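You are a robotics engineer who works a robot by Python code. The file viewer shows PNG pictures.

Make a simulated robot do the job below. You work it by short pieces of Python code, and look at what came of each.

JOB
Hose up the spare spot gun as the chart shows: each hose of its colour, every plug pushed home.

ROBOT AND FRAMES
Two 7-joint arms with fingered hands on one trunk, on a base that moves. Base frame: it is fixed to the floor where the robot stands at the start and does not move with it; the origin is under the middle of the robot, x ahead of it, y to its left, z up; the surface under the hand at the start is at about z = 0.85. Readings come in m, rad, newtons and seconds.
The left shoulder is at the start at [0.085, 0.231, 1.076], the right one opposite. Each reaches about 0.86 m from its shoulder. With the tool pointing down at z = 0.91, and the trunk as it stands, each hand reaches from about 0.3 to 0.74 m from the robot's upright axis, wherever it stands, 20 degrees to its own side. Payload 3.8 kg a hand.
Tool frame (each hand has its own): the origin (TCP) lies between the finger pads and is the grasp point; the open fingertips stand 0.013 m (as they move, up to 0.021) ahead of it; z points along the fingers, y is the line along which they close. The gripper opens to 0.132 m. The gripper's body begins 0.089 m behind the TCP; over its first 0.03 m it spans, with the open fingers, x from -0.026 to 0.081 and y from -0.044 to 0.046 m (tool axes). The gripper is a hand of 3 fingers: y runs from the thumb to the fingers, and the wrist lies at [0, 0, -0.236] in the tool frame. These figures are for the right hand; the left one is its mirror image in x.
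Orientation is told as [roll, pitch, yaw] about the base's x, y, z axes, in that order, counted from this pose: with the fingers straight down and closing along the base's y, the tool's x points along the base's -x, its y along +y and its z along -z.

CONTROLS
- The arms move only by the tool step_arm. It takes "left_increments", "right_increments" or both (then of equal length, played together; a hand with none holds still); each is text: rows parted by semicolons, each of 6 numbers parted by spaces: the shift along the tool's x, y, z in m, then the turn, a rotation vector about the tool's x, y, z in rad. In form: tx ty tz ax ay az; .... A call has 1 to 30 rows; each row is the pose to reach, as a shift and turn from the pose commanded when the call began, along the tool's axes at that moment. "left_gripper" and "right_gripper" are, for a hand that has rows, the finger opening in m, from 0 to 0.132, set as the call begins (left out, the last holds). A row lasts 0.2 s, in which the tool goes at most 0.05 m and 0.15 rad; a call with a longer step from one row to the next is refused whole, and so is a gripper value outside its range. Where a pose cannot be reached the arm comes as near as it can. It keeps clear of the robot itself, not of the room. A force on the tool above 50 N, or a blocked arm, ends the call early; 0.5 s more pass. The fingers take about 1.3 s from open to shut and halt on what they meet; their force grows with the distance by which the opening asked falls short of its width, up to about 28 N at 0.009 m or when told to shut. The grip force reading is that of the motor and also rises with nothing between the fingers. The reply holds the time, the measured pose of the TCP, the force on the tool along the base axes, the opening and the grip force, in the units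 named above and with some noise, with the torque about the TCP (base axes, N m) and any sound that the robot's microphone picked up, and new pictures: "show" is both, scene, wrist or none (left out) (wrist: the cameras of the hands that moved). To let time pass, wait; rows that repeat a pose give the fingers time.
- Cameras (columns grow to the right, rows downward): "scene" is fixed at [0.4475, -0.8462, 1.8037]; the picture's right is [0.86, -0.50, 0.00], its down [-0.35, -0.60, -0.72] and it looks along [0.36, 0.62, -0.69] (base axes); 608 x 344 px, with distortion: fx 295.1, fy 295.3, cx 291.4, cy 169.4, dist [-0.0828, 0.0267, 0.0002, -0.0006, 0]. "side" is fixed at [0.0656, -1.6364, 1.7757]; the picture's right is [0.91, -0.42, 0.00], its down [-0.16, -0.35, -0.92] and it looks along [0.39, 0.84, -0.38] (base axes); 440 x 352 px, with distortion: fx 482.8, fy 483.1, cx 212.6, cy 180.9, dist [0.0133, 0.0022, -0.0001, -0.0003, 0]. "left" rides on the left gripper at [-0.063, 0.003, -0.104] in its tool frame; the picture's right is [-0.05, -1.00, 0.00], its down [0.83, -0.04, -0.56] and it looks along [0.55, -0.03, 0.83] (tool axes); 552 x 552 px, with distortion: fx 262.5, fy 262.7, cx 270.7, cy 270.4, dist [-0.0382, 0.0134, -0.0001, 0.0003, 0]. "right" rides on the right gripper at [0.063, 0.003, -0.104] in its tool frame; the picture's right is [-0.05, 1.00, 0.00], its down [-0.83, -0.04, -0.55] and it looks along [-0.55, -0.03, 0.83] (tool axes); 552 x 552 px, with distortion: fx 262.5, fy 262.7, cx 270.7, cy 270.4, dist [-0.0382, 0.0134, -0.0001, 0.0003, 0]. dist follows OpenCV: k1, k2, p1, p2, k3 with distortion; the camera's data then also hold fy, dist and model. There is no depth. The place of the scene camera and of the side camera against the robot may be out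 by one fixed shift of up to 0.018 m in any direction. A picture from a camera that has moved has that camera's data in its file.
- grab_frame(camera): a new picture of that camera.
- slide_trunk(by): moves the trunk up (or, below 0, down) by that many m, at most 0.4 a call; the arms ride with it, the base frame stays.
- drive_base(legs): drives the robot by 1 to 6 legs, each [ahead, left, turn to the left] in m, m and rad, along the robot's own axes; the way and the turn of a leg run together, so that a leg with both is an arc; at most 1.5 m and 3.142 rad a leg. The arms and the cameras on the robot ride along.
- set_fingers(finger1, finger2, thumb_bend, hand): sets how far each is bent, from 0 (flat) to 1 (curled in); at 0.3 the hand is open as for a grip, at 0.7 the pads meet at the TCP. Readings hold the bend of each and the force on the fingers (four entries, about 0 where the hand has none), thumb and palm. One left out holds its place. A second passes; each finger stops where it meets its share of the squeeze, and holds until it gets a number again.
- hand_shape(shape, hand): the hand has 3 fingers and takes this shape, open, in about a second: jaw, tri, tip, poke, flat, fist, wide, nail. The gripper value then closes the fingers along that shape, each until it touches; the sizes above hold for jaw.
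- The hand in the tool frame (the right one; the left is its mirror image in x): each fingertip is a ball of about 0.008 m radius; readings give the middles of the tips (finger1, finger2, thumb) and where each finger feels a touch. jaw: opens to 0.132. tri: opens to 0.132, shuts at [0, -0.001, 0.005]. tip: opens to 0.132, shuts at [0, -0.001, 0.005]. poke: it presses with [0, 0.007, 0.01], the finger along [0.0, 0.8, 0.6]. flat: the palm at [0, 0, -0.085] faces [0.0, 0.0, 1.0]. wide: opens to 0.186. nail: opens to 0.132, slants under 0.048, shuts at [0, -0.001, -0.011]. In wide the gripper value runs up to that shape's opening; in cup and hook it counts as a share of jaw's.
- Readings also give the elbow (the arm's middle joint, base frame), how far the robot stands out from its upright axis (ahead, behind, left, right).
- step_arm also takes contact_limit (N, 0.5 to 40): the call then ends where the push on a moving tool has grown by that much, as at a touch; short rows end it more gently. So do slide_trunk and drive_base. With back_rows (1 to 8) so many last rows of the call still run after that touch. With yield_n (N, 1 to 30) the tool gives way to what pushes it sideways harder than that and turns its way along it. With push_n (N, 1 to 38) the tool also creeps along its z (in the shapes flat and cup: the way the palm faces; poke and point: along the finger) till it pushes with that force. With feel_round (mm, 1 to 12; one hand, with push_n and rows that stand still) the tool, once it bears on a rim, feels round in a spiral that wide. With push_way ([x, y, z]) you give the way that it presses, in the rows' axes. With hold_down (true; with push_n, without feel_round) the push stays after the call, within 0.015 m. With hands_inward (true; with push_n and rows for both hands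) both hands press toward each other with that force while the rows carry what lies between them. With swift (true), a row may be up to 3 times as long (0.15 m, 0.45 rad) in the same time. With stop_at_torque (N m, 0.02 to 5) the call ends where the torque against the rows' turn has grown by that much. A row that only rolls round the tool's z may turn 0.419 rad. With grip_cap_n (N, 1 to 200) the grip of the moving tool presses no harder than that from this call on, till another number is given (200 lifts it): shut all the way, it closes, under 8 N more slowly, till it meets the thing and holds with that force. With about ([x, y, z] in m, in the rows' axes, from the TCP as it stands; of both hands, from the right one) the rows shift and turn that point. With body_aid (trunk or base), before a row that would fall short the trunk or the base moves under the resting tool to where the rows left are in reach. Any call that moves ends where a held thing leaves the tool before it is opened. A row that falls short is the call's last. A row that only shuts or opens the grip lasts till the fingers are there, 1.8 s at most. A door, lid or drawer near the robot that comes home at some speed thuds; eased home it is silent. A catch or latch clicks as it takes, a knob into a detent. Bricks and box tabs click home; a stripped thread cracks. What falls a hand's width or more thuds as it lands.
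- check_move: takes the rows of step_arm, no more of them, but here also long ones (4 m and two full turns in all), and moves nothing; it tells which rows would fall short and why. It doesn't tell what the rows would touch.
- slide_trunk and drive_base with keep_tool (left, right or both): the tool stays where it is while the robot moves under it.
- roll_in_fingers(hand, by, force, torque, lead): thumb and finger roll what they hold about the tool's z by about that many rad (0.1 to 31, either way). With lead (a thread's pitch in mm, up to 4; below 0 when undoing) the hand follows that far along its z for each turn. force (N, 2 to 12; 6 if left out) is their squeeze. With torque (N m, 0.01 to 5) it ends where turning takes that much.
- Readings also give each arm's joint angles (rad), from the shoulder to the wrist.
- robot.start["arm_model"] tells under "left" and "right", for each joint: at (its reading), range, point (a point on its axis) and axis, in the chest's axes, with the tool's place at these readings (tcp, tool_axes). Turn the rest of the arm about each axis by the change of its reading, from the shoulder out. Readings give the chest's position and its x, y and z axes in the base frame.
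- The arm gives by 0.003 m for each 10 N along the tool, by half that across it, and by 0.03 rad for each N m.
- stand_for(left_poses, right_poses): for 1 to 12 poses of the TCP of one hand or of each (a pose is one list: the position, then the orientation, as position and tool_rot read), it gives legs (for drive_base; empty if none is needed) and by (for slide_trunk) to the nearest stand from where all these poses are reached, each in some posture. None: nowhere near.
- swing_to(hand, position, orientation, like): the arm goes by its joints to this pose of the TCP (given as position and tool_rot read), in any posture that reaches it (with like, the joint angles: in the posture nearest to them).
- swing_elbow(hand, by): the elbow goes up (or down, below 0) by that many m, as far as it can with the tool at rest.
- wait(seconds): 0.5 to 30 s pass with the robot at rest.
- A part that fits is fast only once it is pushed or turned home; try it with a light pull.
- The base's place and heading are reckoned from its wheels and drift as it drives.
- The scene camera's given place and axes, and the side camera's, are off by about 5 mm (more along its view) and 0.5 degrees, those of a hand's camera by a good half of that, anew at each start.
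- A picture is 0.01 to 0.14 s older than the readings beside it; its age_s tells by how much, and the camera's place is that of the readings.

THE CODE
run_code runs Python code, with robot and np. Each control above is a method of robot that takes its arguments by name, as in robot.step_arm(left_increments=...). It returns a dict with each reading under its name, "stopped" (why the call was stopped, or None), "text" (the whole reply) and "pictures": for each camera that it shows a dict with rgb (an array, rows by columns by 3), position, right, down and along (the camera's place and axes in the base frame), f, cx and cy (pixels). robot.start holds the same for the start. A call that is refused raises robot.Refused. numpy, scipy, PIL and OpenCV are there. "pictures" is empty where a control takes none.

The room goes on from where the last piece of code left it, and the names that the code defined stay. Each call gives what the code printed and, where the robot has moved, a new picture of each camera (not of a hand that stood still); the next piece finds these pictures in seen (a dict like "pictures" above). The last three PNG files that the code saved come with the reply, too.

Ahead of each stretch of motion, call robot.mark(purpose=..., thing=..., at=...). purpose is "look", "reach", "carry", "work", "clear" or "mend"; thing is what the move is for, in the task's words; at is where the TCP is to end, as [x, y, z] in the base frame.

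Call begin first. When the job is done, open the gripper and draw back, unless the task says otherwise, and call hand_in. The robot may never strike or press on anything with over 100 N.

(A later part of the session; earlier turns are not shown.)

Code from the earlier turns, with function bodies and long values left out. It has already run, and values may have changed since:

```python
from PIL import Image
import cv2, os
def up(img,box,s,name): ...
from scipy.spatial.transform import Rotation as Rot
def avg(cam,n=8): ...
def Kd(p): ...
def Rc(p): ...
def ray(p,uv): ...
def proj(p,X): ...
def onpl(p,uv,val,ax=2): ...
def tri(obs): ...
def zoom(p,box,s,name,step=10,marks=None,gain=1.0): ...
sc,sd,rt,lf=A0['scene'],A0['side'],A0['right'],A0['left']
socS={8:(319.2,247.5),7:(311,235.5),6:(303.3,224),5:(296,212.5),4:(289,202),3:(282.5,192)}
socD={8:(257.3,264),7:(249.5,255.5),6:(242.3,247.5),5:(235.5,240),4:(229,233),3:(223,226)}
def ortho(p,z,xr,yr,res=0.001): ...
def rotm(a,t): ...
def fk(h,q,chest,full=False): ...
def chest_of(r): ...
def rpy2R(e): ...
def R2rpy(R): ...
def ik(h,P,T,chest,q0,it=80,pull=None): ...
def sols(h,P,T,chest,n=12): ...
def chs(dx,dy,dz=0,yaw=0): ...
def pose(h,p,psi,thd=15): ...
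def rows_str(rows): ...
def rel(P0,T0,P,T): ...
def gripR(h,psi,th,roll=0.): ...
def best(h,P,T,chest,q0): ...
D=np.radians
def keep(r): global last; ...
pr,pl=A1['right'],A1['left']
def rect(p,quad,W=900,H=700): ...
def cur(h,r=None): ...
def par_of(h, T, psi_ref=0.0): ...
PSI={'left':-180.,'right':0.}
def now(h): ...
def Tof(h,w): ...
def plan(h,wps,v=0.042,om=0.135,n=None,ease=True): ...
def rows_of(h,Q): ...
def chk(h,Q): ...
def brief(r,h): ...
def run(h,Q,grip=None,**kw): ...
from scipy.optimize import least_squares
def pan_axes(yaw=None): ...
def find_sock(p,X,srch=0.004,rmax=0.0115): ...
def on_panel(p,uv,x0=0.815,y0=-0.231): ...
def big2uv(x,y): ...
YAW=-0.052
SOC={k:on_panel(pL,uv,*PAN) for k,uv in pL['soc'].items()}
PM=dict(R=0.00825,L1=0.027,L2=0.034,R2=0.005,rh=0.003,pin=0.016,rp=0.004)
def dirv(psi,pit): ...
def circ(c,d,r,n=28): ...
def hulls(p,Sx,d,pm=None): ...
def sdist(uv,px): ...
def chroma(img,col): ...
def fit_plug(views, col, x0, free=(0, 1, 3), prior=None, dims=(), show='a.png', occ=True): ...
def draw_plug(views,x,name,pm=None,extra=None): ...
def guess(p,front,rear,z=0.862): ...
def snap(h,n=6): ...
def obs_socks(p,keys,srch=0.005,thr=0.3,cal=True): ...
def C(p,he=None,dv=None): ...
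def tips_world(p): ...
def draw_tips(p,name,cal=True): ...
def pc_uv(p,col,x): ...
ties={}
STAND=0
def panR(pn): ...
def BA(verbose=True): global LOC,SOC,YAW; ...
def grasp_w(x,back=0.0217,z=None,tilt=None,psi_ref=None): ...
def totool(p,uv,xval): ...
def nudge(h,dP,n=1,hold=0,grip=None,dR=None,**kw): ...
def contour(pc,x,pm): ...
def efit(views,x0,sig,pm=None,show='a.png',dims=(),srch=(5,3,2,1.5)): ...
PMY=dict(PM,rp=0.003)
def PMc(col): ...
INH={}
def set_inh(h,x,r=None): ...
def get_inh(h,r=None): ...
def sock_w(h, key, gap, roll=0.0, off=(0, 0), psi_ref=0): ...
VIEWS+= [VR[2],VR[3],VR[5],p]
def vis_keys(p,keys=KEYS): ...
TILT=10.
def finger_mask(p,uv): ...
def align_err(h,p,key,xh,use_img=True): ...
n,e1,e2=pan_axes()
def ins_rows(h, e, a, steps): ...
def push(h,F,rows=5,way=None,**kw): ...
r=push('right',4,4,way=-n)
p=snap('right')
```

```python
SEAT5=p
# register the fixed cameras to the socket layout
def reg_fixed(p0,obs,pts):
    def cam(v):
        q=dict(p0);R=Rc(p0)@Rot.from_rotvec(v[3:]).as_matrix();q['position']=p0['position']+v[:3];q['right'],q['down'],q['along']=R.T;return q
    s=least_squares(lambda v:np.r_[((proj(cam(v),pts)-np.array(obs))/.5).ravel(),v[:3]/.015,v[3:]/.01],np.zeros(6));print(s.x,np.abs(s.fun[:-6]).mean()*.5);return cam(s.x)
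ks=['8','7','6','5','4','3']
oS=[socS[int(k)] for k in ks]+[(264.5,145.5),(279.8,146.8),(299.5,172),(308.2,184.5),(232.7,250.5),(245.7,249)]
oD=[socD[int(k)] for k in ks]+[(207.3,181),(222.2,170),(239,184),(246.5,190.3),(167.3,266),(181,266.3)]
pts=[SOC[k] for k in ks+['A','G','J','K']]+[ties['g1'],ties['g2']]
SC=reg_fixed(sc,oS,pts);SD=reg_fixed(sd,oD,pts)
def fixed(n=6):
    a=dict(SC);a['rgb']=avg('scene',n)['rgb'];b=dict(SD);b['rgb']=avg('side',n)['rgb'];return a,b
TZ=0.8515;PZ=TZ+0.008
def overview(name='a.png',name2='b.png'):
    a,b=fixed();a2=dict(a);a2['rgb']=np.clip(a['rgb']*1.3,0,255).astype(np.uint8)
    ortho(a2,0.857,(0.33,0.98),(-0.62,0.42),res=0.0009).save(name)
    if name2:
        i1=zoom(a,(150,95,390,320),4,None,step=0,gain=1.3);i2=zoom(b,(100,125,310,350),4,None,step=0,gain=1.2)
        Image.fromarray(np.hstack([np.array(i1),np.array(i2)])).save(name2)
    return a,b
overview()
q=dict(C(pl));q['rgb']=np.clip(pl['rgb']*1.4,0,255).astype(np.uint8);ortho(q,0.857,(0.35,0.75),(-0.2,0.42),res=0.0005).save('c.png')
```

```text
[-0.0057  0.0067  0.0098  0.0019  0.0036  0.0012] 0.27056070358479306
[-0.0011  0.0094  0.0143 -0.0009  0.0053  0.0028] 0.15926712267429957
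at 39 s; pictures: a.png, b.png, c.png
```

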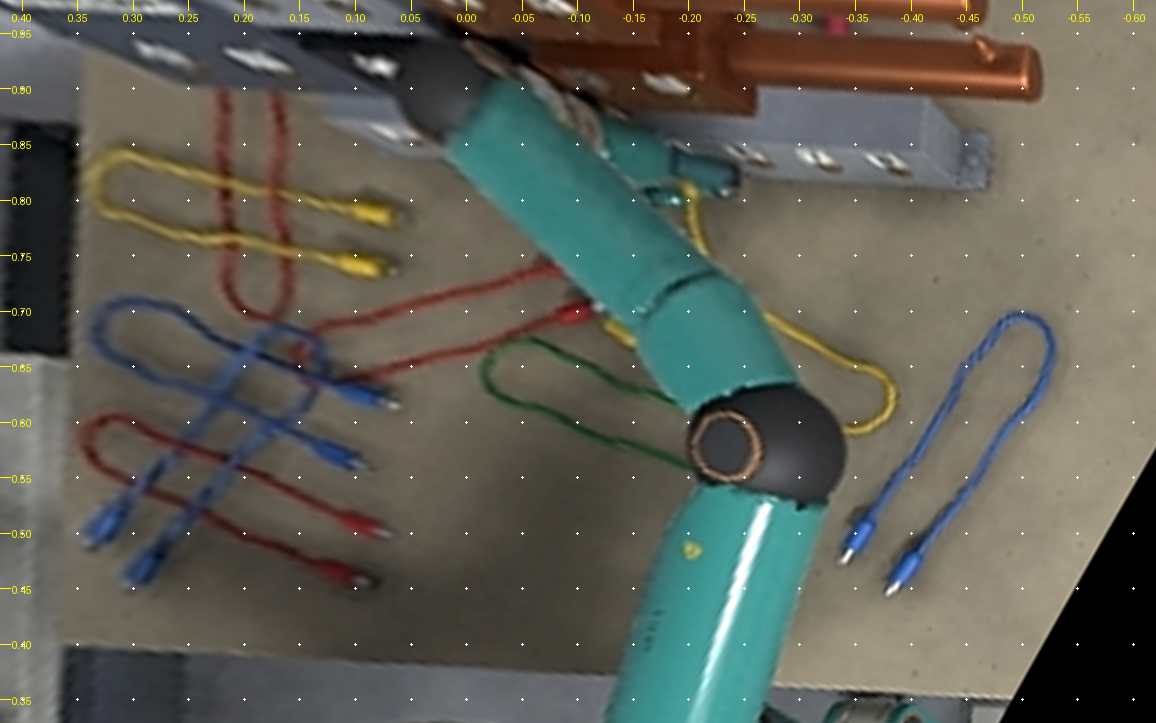

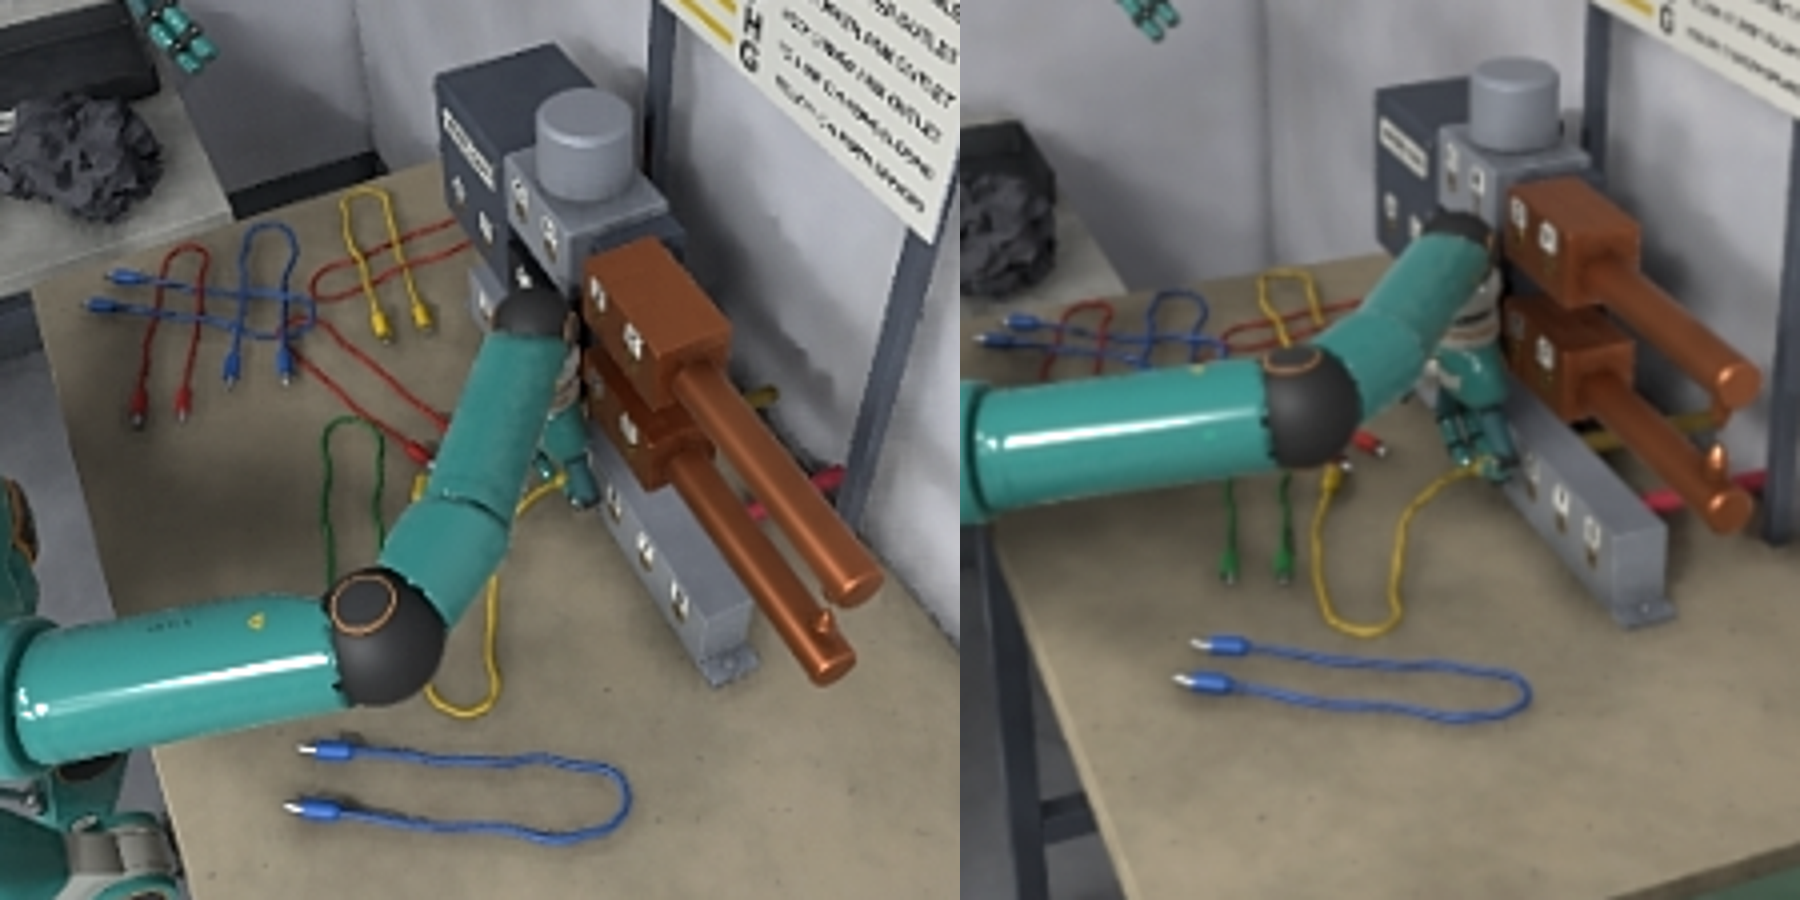

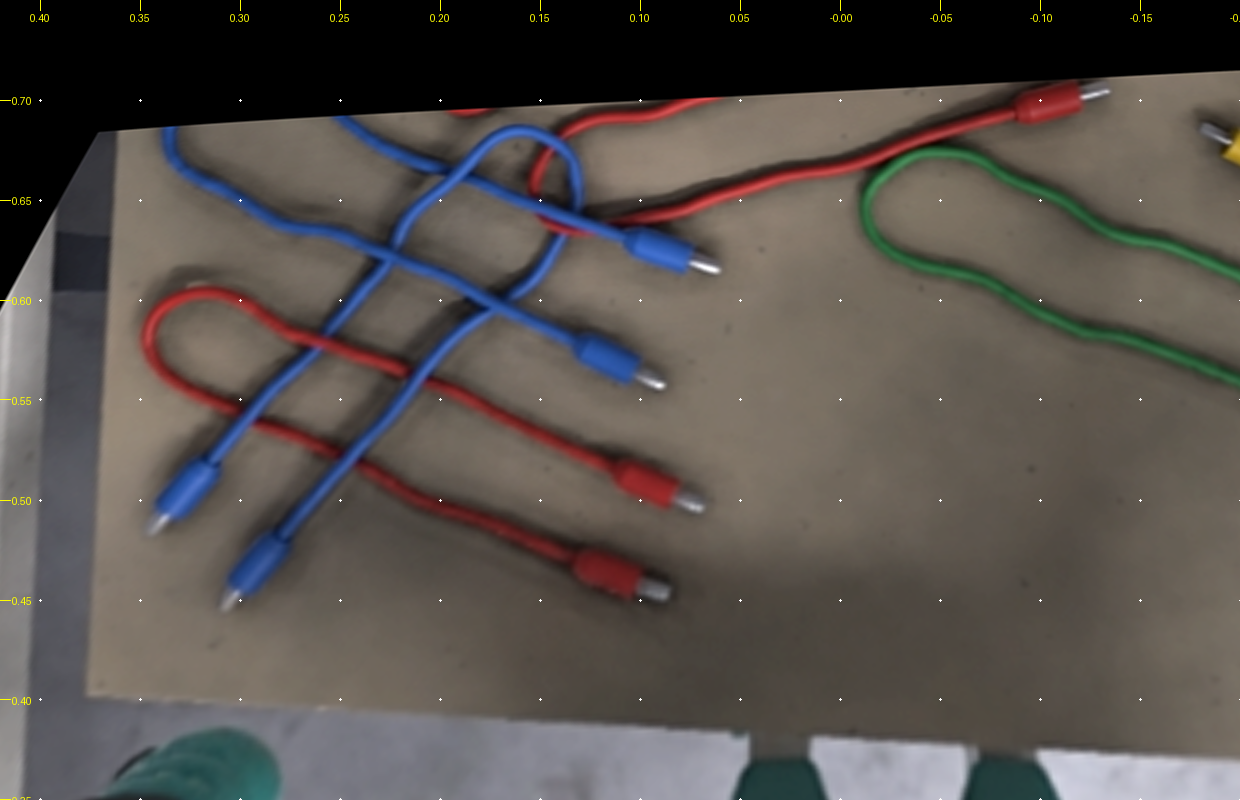

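```python
pl2=snap('left')
g=guess(C(pl2),(123,36),(102,34),PZ);x=efit([pl2],g,[.005,.005,.0003,.2,.003],PMY,show='a.png');print(x,np.degrees(x[3]))
def release(h,away=0.0015,op=0.027):
    return nudge(h,pan_axes()[0]*away,n=1,hold=1,grip=op)
robot.mark(purpose='clear',thing='yellow plug in socket 5',at=[0.79,-0.22,0.91])
r=release('right');print(r['right_fingertips'])
robot.mark(purpose='reach',thing='yellow hose, second plug',at=list(x[:2])+[0.85])
w0=now('right');wg=grasp_w(x,back=0.017,z=0.882)
Q=plan('right',[w0+[-.012,0,.03,0,1,0],np.r_[0.73,-0.19,0.915,30,TILT,0],wg],v=0.03);t=chk('right',Q);print(len(Q),t)
r=run('right',Q)
p=snap('right')
x2=efit([p],x,[.005,.005,.0003,.2,.003],PMY,show='b.png');print(x2)
```

```text
[ 0.6879 -0.132   0.8595  0.9702 -0.    ] 55.58951977580085
right t 40.0 pos [ 0.8026 -0.221   0.8761] ang [-0.7  7.2  0.3] F [0.9, 0.2, 1.2] w 0.0245 gf 0.1 ff [0.1, 0.1, 0.0, 0.0, 0.0, 0.0] q [ 2.04  0.97 -1.33  1.31  1.6  -1.52 -0.76]  
   > right joints allow a turn about the tool's z of: [3.665, -2.094]
[[0.0119, 0.0221, -0.0114], [-0.0124, 0.0214, -0.0109], [0.0002, -0.0233, -0.0115]]
10 every row is in reach
right fingertips at the last pose, as now bent (base frame): [[0.653, -0.145, 0.889], [0.667, -0.125, 0.893], [0.697, -0.16, 0.892]]
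right t 42.5 pos [ 0.6801 -0.1455  0.879 ] ang [55.5 10.3 -0. ] F [0.1, -0.2, 0.7] w 0.0266 gf 0.0 ff [0.0, 0.0, 0.1, 0.0, 0.1, 0.0] q [ 1.98  1.08 -1.22  1.85  1.65 -1.45 -1.31]  
   > right joints allow a turn about the tool's z of: [4.363, -1.571]
[ 0.6897 -0.1336  0.8596  0.9859  0.0008]
at 42 s; pictures: scene, right, side, a.png, b.png
```

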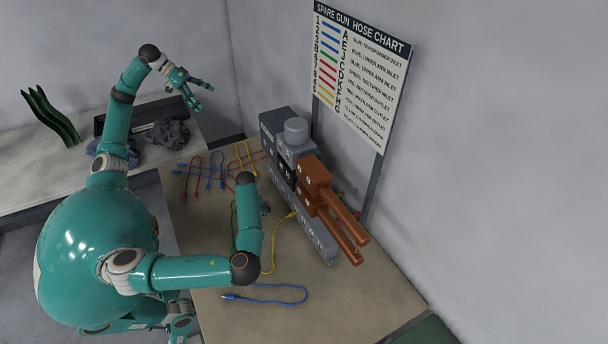

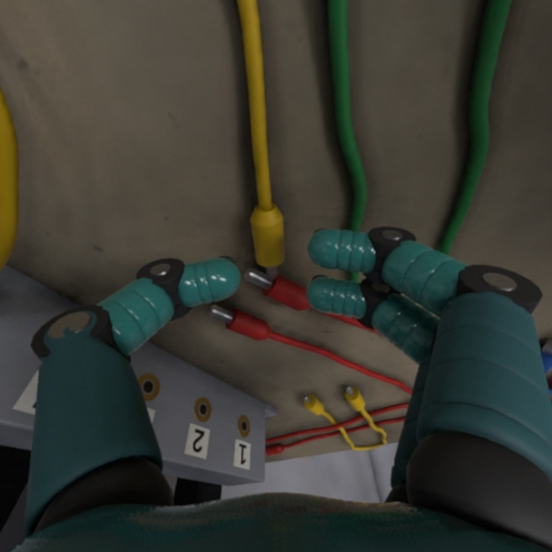

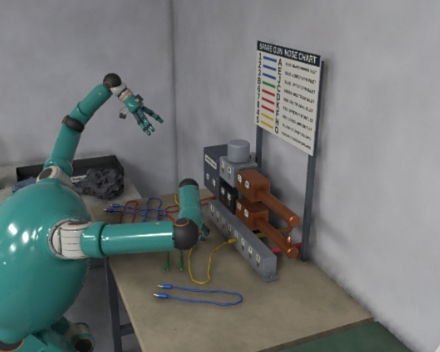

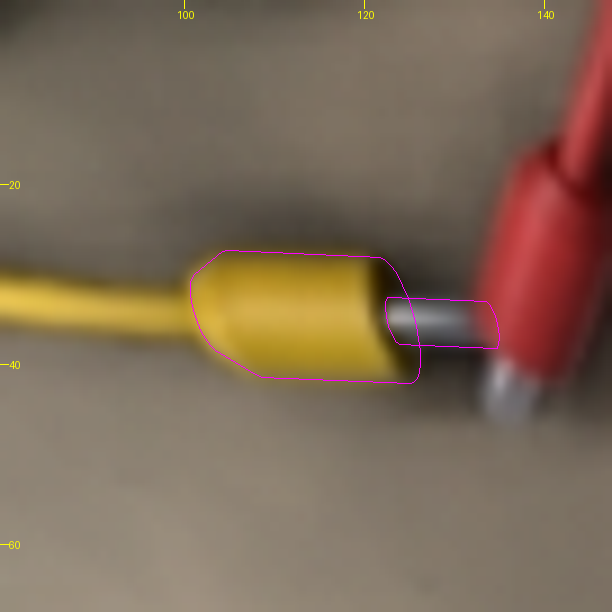

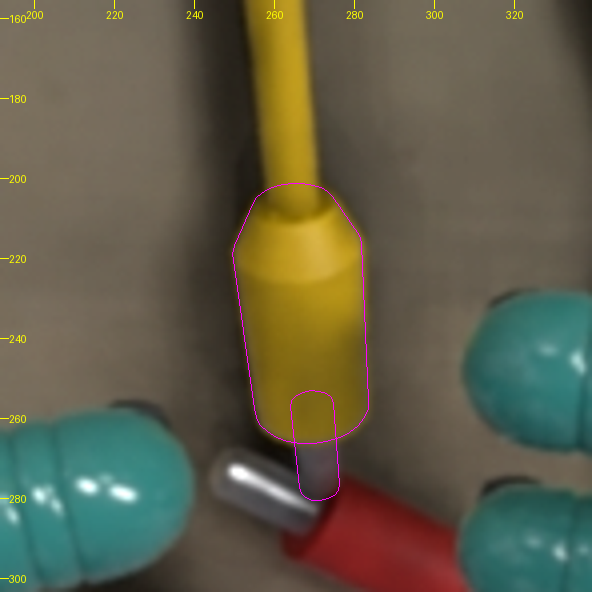

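```python
BACK=0.016;ZC=0.8495
PZ=0.8597
def inh_str(h,x):
    P_,T_=cur(h);d=dirv(x[3],0);return 'ahead %.4f side %.4f up %.4f yaw %.1f pitch %.1f'%((x[:3]-P_)@d,(x[:3]-P_)@np.array([-d[1],d[0],0]),x[2]-P_[2],(np.degrees(x[3])-now(h)[3]+180)%360-180,np.degrees(x[4]))
def descend(h,x,col,side=0.,zoff=0.004):
    wg=grasp_w(x,back=BACK,z=ZC+zoff,psi_ref=PSI[h]);d=dirv(x[3],0);wg[:3]+=side*np.array([-d[1],d[0],0])
    w0=now(h);mid=wg.copy();mid[2]=wg[2]+0.45*(w0[2]-wg[2])
    r=run(h,plan(h,[mid,wg],v=0.012))
    p=snap(h);x=efit([p],x,[.005,.005,.0003,.2,.003],PMc(col),show='a.png');print(inh_str(h,x),efit.rms,efit.n);return x,p
def close(h,x,col,cap=15,F=4):
    P_,T_=cur(h);wg=grasp_w(x,back=BACK,z=P_[2],psi_ref=PSI[h]);dP=wg[:3]-P_;dy=D(wg[3]-now(h)[3])
    dn=list(map(float,T_.T@np.array([0,0,-1.])))
    row=np.r_[T_.T@dP,T_.T@np.array([0,0,dy])]
    r=keep(robot.step_arm(**{h+'_increments':rows_str([row]*4)},push_n=F,push_way=dn));brief(r,h);print(r.get(h+'_touch'))
    if r[h+'_wrist_force'][2]<2:
        r=nudge(h,[0,0,0],n=2,push_n=F,push_way=dn)
    r=nudge(h,[0,0,0],n=3,grip=0.0,grip_cap_n=cap,push_n=F,push_way=dn);print(r.get(h+'_touch'),r[h+'_fingertips'])
    p=snap(h);x=efit([p],x+[0,0,.0005,0,0],[.004,.004,.0008,.2,.03],PMc(col),show='b.png');print(inh_str(h,x),efit.rms,efit.n);set_inh(h,x);return x,p
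x3,p=descend('right',x2,'yellow')
x4,p=close('right',x3,'yellow')
```

```text
right t 43.6 pos [ 0.6795 -0.1455  0.8538] ang [56.6  9.7  0.1] F [0.9, -0.5, 0.1] w 0.0266 gf 0.0 ff [0.0, 0.0, 0.1, 0.1, 0.0, 0.1] q [ 1.96  1.07 -1.26  1.85  1.62 -1.4  -1.33]  
   > right joints allow a turn about the tool's z of: [4.363, -1.571]
ahead 0.0148 side -0.0019 up 0.0066 yaw -0.2 pitch 0.1 0.1770491883789707 [65]
right t 44.9 pos [ 0.6809 -0.1487  0.8484] ang [56.5  9.7 -0.1] F [-1.1, 0.2, 2.2] w 0.0275 gf 0.0 ff [2.2, 0.1, 0.1, 0.0, 0.0, 0.1] q [ 1.94  1.07 -1.27  1.85  1.61 -1.4  -1.34]  
   > right joints allow a turn about the tool's z of: [4.363, -1.571]
[[0.016, 0.0162, -0.0038], None, None]
right t 46.9 pos [ 0.6819 -0.1489  0.8484] ang [56.5  9.7 -0.2] F [-0.2, 0.0, 4.1] w 0.0101 gf 15.2 ff [8.3, 6.6, 0.1, 0.0, 12.5, 0.1] q [ 1.94  1.07 -1.27  1.85  1.61 -1.4  -1.34]  
   > right joints allow a turn about the tool's z of: [4.363, -1.571]
[[0.012, 0.0092, -0.0092], [-0.0112, 0.0063, -0.0102], [-0.0001, -0.0077, -0.0123]] [[0.0119, 0.0115, -0.0119], [-0.0123, 0.0123, -0.0103], [-0.0004, -0.0138, -0.0137]]
ahead 0.0180 side 0.0020 up 0.0125 yaw -4.9 pitch 1.4 0.3767142377674977 [50]
at 48 s; pictures: scene, right, side, a.png, b.png
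```

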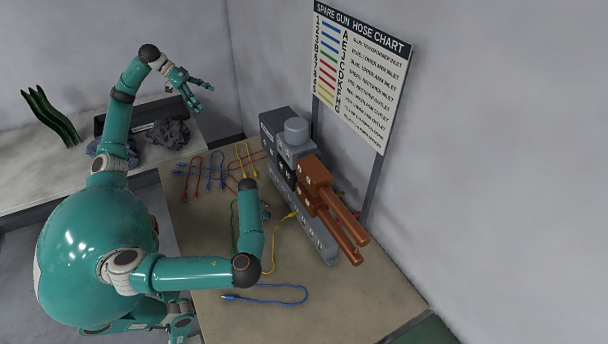

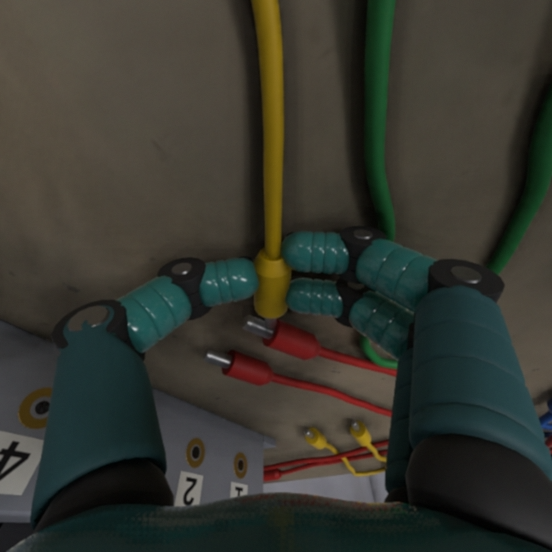

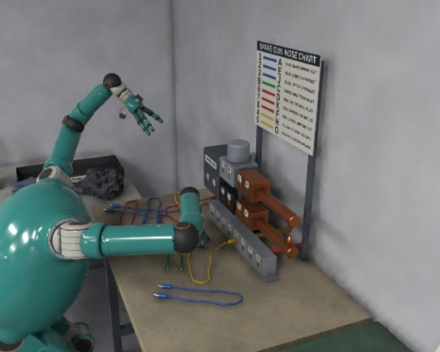

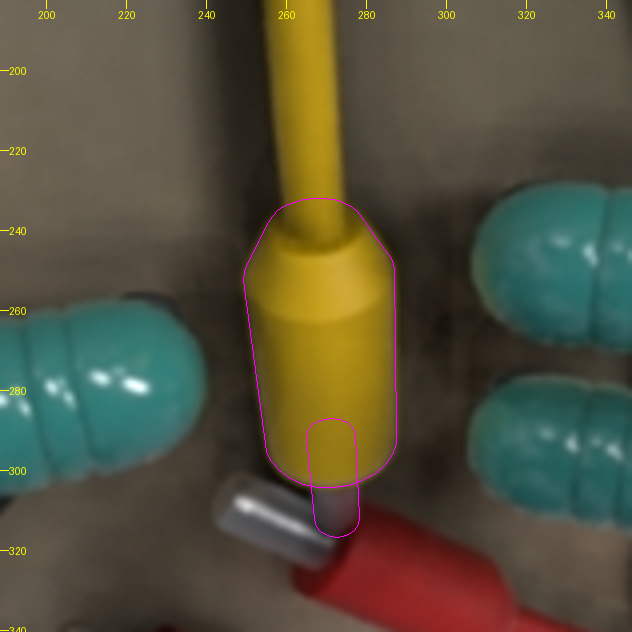

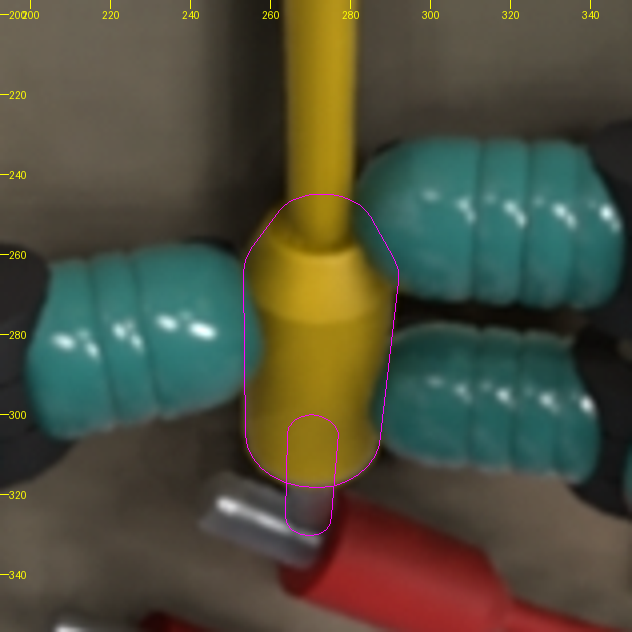

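```python
INH0={'right':(np.array([-0.0185,-0.0008,-0.0076]),None)}
print(INH['right'])
wp=sock_w('right','G',0.025,roll=25);print(wp)
w0=now('right')
Q=plan('right',[w0+[0,0,.03,-2,0,0],np.r_[0.715,-0.125,1.02,22,wp[4],14],wp+[-.025,0,-.003,2,0,-1],wp],v=0.035)
t=chk('right',Q);print(len(Q),t)
if 'fall short' not in t:
    robot.mark(purpose='carry',thing='yellow hose, second plug to socket G',at=list(wp[:3]))
    r=run('right',Q);print(r.get('right_touch'))
    p=snap('right');p['stand']=STAND
    zoom(p,(200,220,340,390),6,'b.png',gain=1.4,marks=proj(C(p),[SOC['G']]))
    xh=efit([p],get_inh('right'),[.002,.002,.001,.1,.05],PMY,show='a.png');print(xh-get_inh('right'),align_err('right',p,'G',xh))
    a,b=fixed();Image.fromarray(np.hstack([np.array(zoom(a,(150,95,390,320),4,None,step=0,gain=1.3)),np.array(zoom(b,(100,125,310,350),4,None,step=0,gain=1.2))])).save('c.png')
```

```text
(array([-0.02  ,  0.0004, -0.0093]), array([-0.986 , -0.0855,  0.143 ]))
[ 0.7886 -0.0879  1.1115  2.0384 10.5463 25.    ]
11 every row is in reach
right fingertips at the last pose, as now bent (base frame): [[0.773, -0.083, 1.123], [0.797, -0.083, 1.127], [0.786, -0.106, 1.115]]
right t 53.6 pos [ 0.7865 -0.0884  1.1083] ang [ 1.9 10.7 25.1] F [0.1, -0.6, -0.7] w 0.0093 gf 15.0 ff [4.7, 6.5, 0.0, 0.1, 11.2, 0.1] q [ 2.33  0.84 -1.1   1.06  1.88 -1.6  -0.71]  
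   > right joints allow a turn about the tool's z of: [3.84, -2.269]
[[0.0082, 0.0048, -0.0105], [-0.0105, 0.0063, -0.0095], [-0.0007, -0.008, -0.0097]]
[ 0.0025 -0.0025 -0.0011 -0.0875  0.0785] (array([0.0085, 0.0045, 0.003 ]), array([ 5.2359, -4.6308]))
at 54 s; pictures: scene, right, side, b.png, a.png, c.png
```

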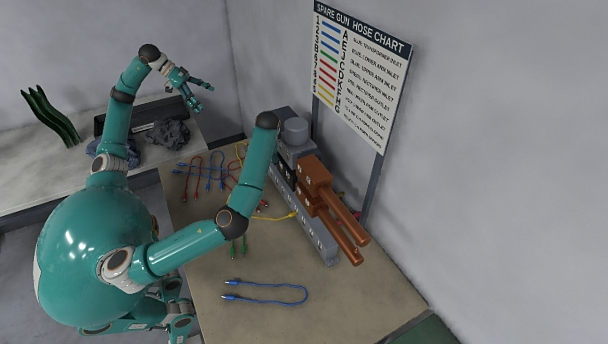

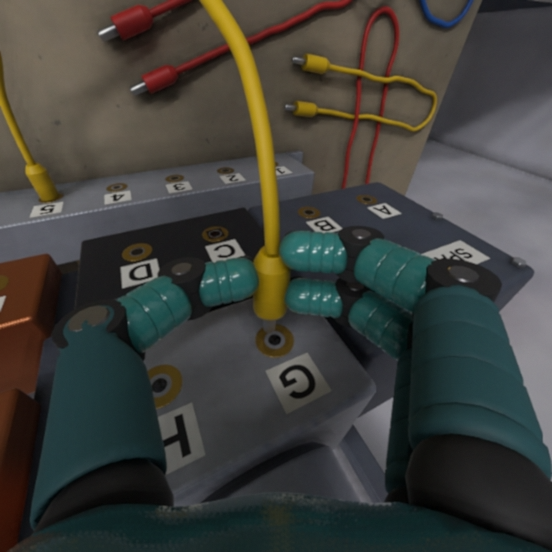

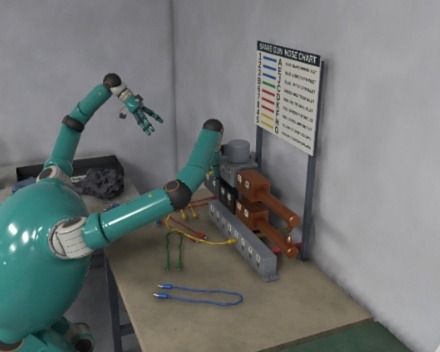

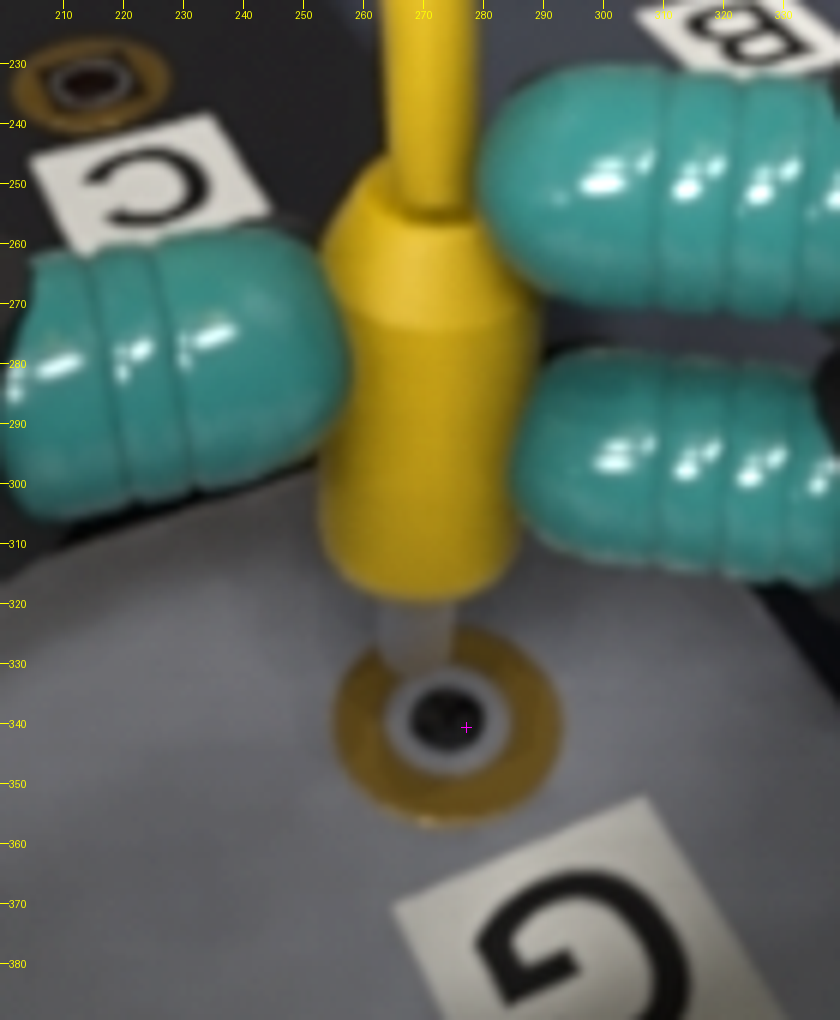

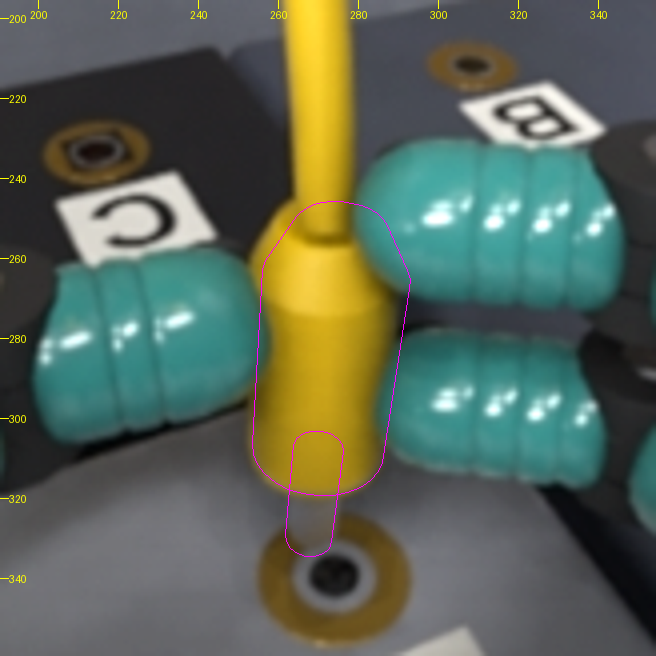

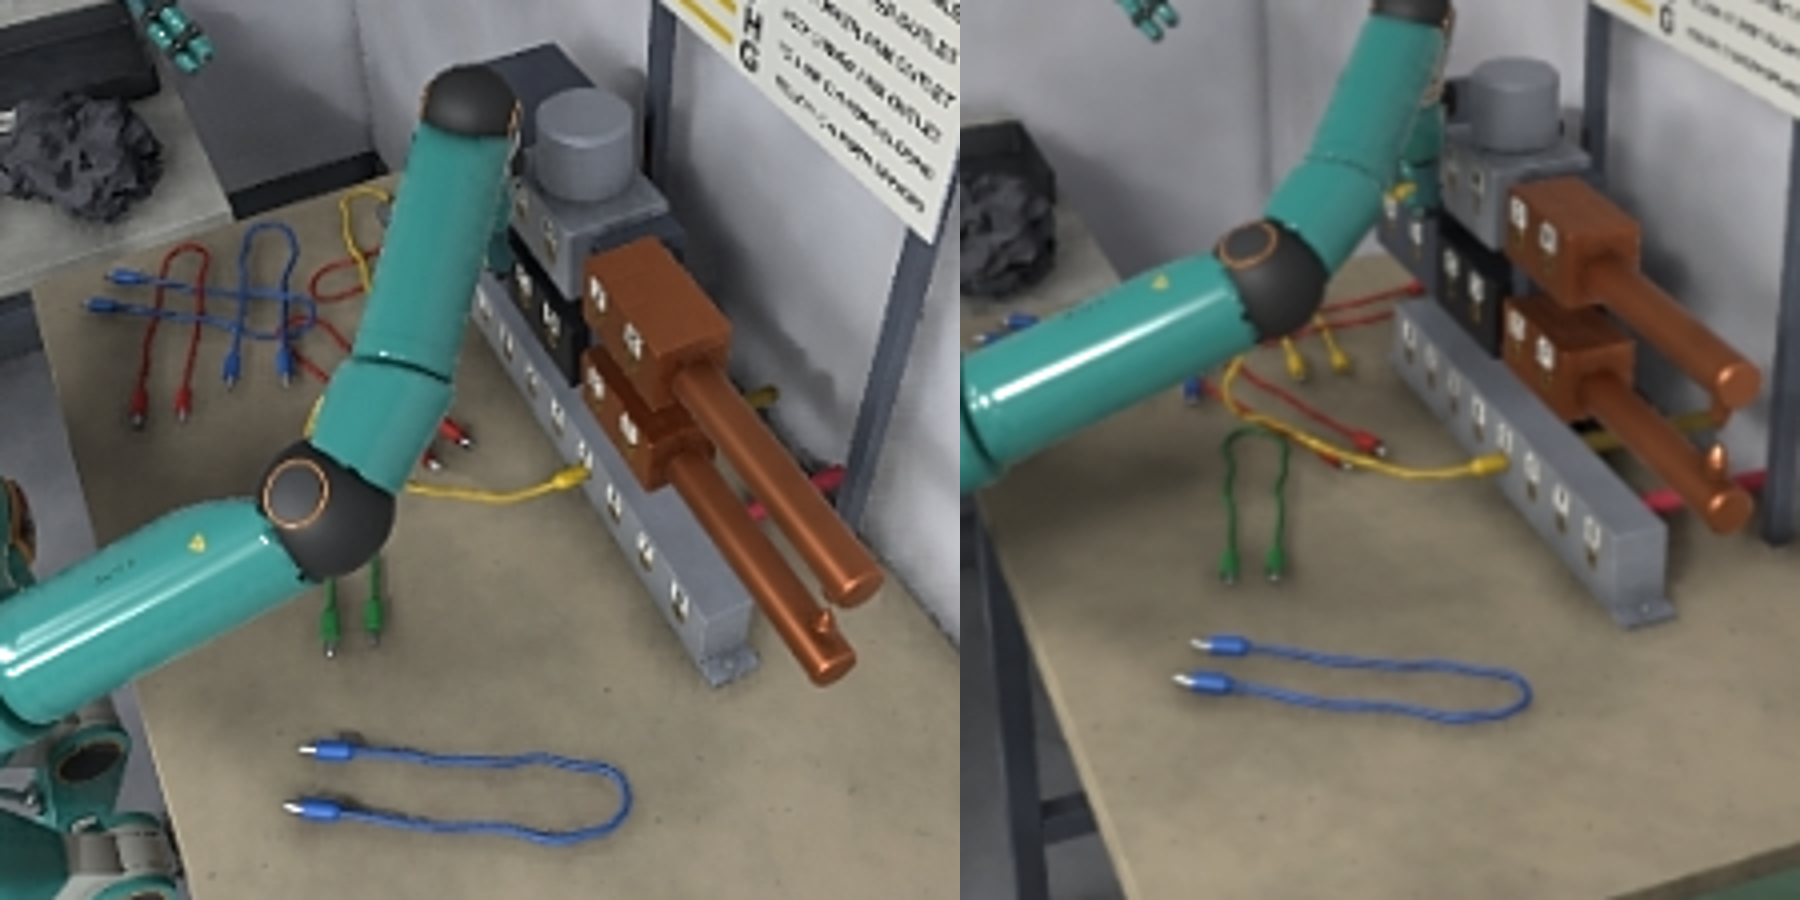

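```python
def teal_mask(img):
    f=cv2.GaussianBlur(img,(0,0),0.7).astype(float);R,G,B=f[...,0],f[...,1],f[...,2];s=R+G+B+20
    m=((np.minimum(G,B)-R)/s>0.045)&((G-B)/s<0.075)&((B-G)/s<0.035)
    m=cv2.morphologyEx(m.astype(np.uint8),cv2.MORPH_OPEN,np.ones((5,5),np.uint8))
    return cv2.dilate(m,cv2.getStructuringElement(cv2.MORPH_ELLIPSE,(9,9)))>0
def add_bad(p):
    m=teal_mask(p['rgb']);p['bad']=lambda uv:m[np.clip(uv[:,1].round().astype(int),0,551),np.clip(uv[:,0].round().astype(int),0,551)];return m
TYP={'right':(np.array([-0.0185,-0.0012,-0.0080]),np.array([-0.988,-0.05,0.145]))}
TYP['left']=(TYP['right'][0]*[-1,1,1],TYP['right'][1]*[-1,1,1])
def typ_pose(p):
    h=p['hand'];P_,T_=cur(h,p['r']);s,d=TYP[h];d=T_@d/np.linalg.norm(d);return np.r_[P_+T_@s,np.arctan2(d[1],d[0]),np.arcsin(d[2])]
def inhand(p,col,show='a.png',x0=None,verbose=True):
    # fit in the tool's own frame, turned so that the plug lies level along +x
    h=p['hand'];P_,T_=cur(h,p['r']);G=gripR(h,0,D(10));M=G@T_.T
    q=dict(p);q['position']=M@(p['position']-P_)
    for k in ('right','down','along'):q[k]=M@p[k]
    q['r']=dict(p['r']);q['r'][h+'_position']=[0,0,0];q['r'][h+'_tool_rot']=list(R2rpy(G));add_bad(q)
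    best_=None
    for dy in (0,-.0012,.0012):
      for dx in (0,-.002,.002):
        g=(typ_pose(q) if x0 is None else np.array(x0,float));g[1]+=dy;g[0]+=dx
        x=efit([q],g,[.004,.002,.0005,.07,.06],PMc(col),show=None,srch=(4,2.5,1.5));sc_=efit.rms/np.sqrt(efit.n[0])
        if best_ is None or sc_<best_[0]:best_=(sc_,x,efit.rms,efit.n)
    x=best_[1]
    if show: draw_plug([C(q)],x,show,PMc(col))
    if verbose: print('in hand: ahead %.4f side %.4f up %.4f yaw %.1f pitch %.1f'%(*x[:3],*np.degrees(x[3:])),'rms %.2f'%best_[2],best_[3])
    INH[h]=(G.T@x[:3],G.T@dirv(x[3],x[4]));return get_inh(h,p['r'])
pG=p
xs=inhand(SEAT5,'yellow',show='b.png');print('seated check',xs[:3]-SOC['5'],np.degrees([xs[3]-YAW,xs[4]]))
xh=inhand(pG,'yellow');print(align_err('right',pG,'G',xh))
obs_socks(pG,['1','2','3','4','A','B','C','D','G'],srch=0.004,thr=0.2);VIEWS.append(pG);BA(2)
print(align_err('right',pG,'G',xh))
```

```text
in hand: ahead 0.0199 side -0.0015 up 0.0112 yaw -3.3 pitch 5.2 rms 0.20 [37]
seated check [ 0.0006  0.0005 -0.0012] [-0.6633  2.4898]
in hand: ahead 0.0204 side -0.0026 up 0.0126 yaw -4.8 pitch 8.2 rms 0.20 [39]
(array([0.0086, 0.004 , 0.0027]), array([ 2.8741, -6.0748]))
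1 [-5.7  0.6] 0.6 x | 2 [-1.5 -1. ] 0.07  | 3 [-1.6 -0.9] 0.07  | 4 [-1.8 -0.6] 0.23 x | A [-2.5 -1.1] 0.09  | B [-2.4 -0.9] 0.06  | C [-2.3 -0.7] 0.13  | D [-2.4 -0.6] 0.06  | G [-3.2 -1.5] 0.12  | 
0 right rms 0.15 dv [-0.2 -0.4  0.1  1.5 -0.5 -0.3]
1 left rms 0.13 dv [ 0.   0.1  0.  -0.4  0.1  0.3]
2 left rms 0.08 dv [-0.  -0.2 -0.1  0.6 -0.4 -0.3]
3 right rms 0.10 dv [-0.  -0.   0.1  0.  -0.5  0.8]
4 right rms 0.12 dv [ 0.1  0.8 -0.3 -1.2  0.2 -0.8]
5 right rms 0.06 dv [-0.1 -0.2 -0.   0.  -0.1  0.3]
6 right rms 0.06 dv [-0.2  0.1 -0.1  0.3 -0.3 -0.3]
7 right rms 0.05 dv [ 0.1 -0.4  0.3  0.7  0.  -0.5]
8 right rms 0.05 dv [ 0.4  0.3  0.  -1.1  1.2  0.8]
HE L [ 0.3 -2.  -0.4  1.6 -2.7 -0.2] [1.1 1.4 1.  2.1 1.9 1.8] 
HE R [-0.3  0.1  1.6  2.3 -0.3 -0.6] [0.6 0.7 0.9 1.2 1.8 1.5] 
panel [ 0.8246 -0.2237  0.8862 -0.0586 -0.0002  0.0001] [0.4 0.4 1.  1.7 1.9 1.2] gun [-0.0003  0.0008  0.0008]
(array([0.0088, 0.0037, 0.0014]), array([ 2.8934, -6.0748]))
at 54 s; pictures: b.png, a.png
```

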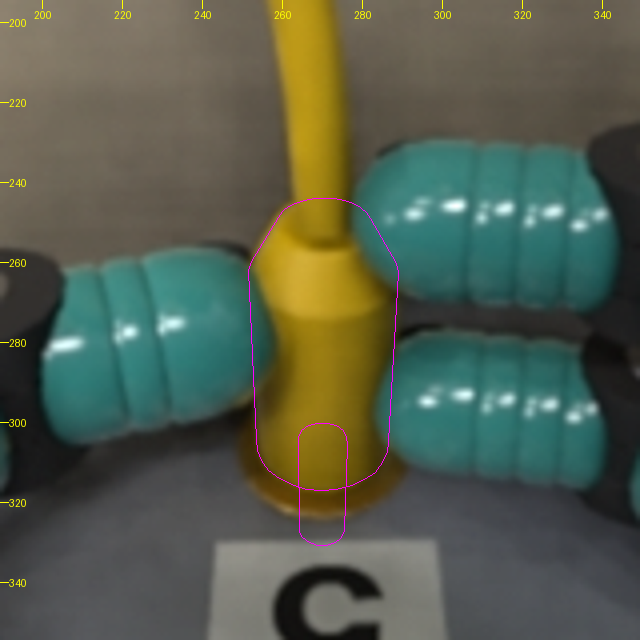

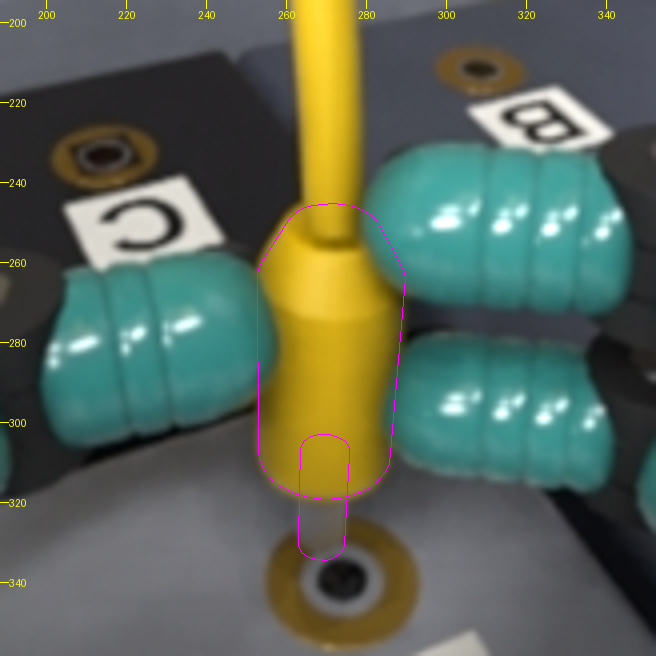

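```python
def sock_in_view(p,key):
    # socket position in the frame of this view's own readings
    ks=list(p['soc']);X=np.array([SOC[k] for k in ks]);uv=np.array([p['soc'][k] for k in ks]);pc=C(p);c0=pc['position']
    def tr(v,X): return (X-c0)@Rot.from_rotvec(v[3:]).as_matrix().T+c0+v[:3]
    if not ks: return SOC[key]
    wt=np.array([.15 if k==key else .35 for k in ks])[:,None]
    s=least_squares(lambda v:np.r_[((proj(pc,tr(v*1e-3,X))-uv)/wt).ravel(),v[:3]/.8,v[3:]/1.5],np.zeros(6),loss='soft_l1',f_scale=2)
    return tr(s.x*1e-3,SOC[key][None])[0]
def align_err(h,p,key,xh):
    n,e1,e2=pan_axes();S_=sock_in_view(p,key);tip=xh[:3]+dirv(xh[3],xh[4])*PM['pin'];e=S_-tip
    return np.array([e@n,e@e1,e@e2]),np.degrees([(YAW-xh[3]+np.pi)%(2*np.pi)-np.pi,-xh[4]])
def ring_pic(p,key,name='b.png'):
    pc=C(p);S_=sock_in_view(p,key);x=get_inh(p['hand'],p['r']);d=dirv(x[3],x[4]);n=pan_axes()[0];tip=x[:3]+d*PM['pin']
    zoom(p,(200,220,340,390),6,name,gain=1.4,marks=proj(pc,[S_,tip,tip+n*((S_-tip)@n)]))
xh=inhand(pG,'yellow',show=None)
e,a=align_err('right',pG,'G',xh);print(e,a)
def feed(h,e,a,depth=0.006,lim=5):
    steps=[max(e[0]-0.005,0),e[0]-0.002]+list(e[0]+np.arange(0.001,depth+1e-4,0.0025))
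    r=keep(robot.step_arm(**{h+'_increments':rows_str(ins_rows(h,e,a,steps))},contact_limit=lim));brief(r,h);return r
robot.mark(purpose='work',thing='yellow plug into socket G',at=list(sock_w('right','G',0,25)[:3]))
r=feed('right',e,a*[1,.8],depth=0.0085)
p=snap('right');xh=inhand(p,'yellow');obs_socks(p,['2','3','A','B','C','D'],srch=0.003,thr=0.15);print(align_err('right',p,'G',xh));ring_pic(p,'G')
```

```text
in hand: ahead 0.0202 side -0.0023 up 0.0123 yaw -5.0 pitch 8.1 rms 0.18 [39]
[0.0086 0.003  0.0012] [ 3.0004 -5.9113]
right t 55.5 pos [ 0.8006 -0.0877  1.1134] ang [ 2.9  5.6 25.4] F [-4.1, -0.1, -0.4] w 0.0092 gf 14.8 ff [5.8, 5.8, 0.0, 0.0, 12.0, 0.1] q [ 2.38  0.7  -1.1   0.71  1.9  -1.72 -0.91]  
   > right joints allow a turn about the tool's z of: [4.014, -2.094]
in hand: ahead 0.0219 side -0.0033 up 0.0121 yaw -5.6 pitch 7.9 rms 0.29 [37]
2 [-0.7  0.8] 0.09  | 3 [-0.6  0.8] 0.14  | A [-1.5  1.1] 0.23 x | B [-1.1  1.2] 0.09  | C [-1.  1.] 0.22 x | D [-0.9  1.1] 0.15 x | 
(array([-0.0071, -0.0003,  0.0003]), array([ 0.2779, -0.8182]))
at 55 s; pictures: scene, right, side, a.png, b.png
```

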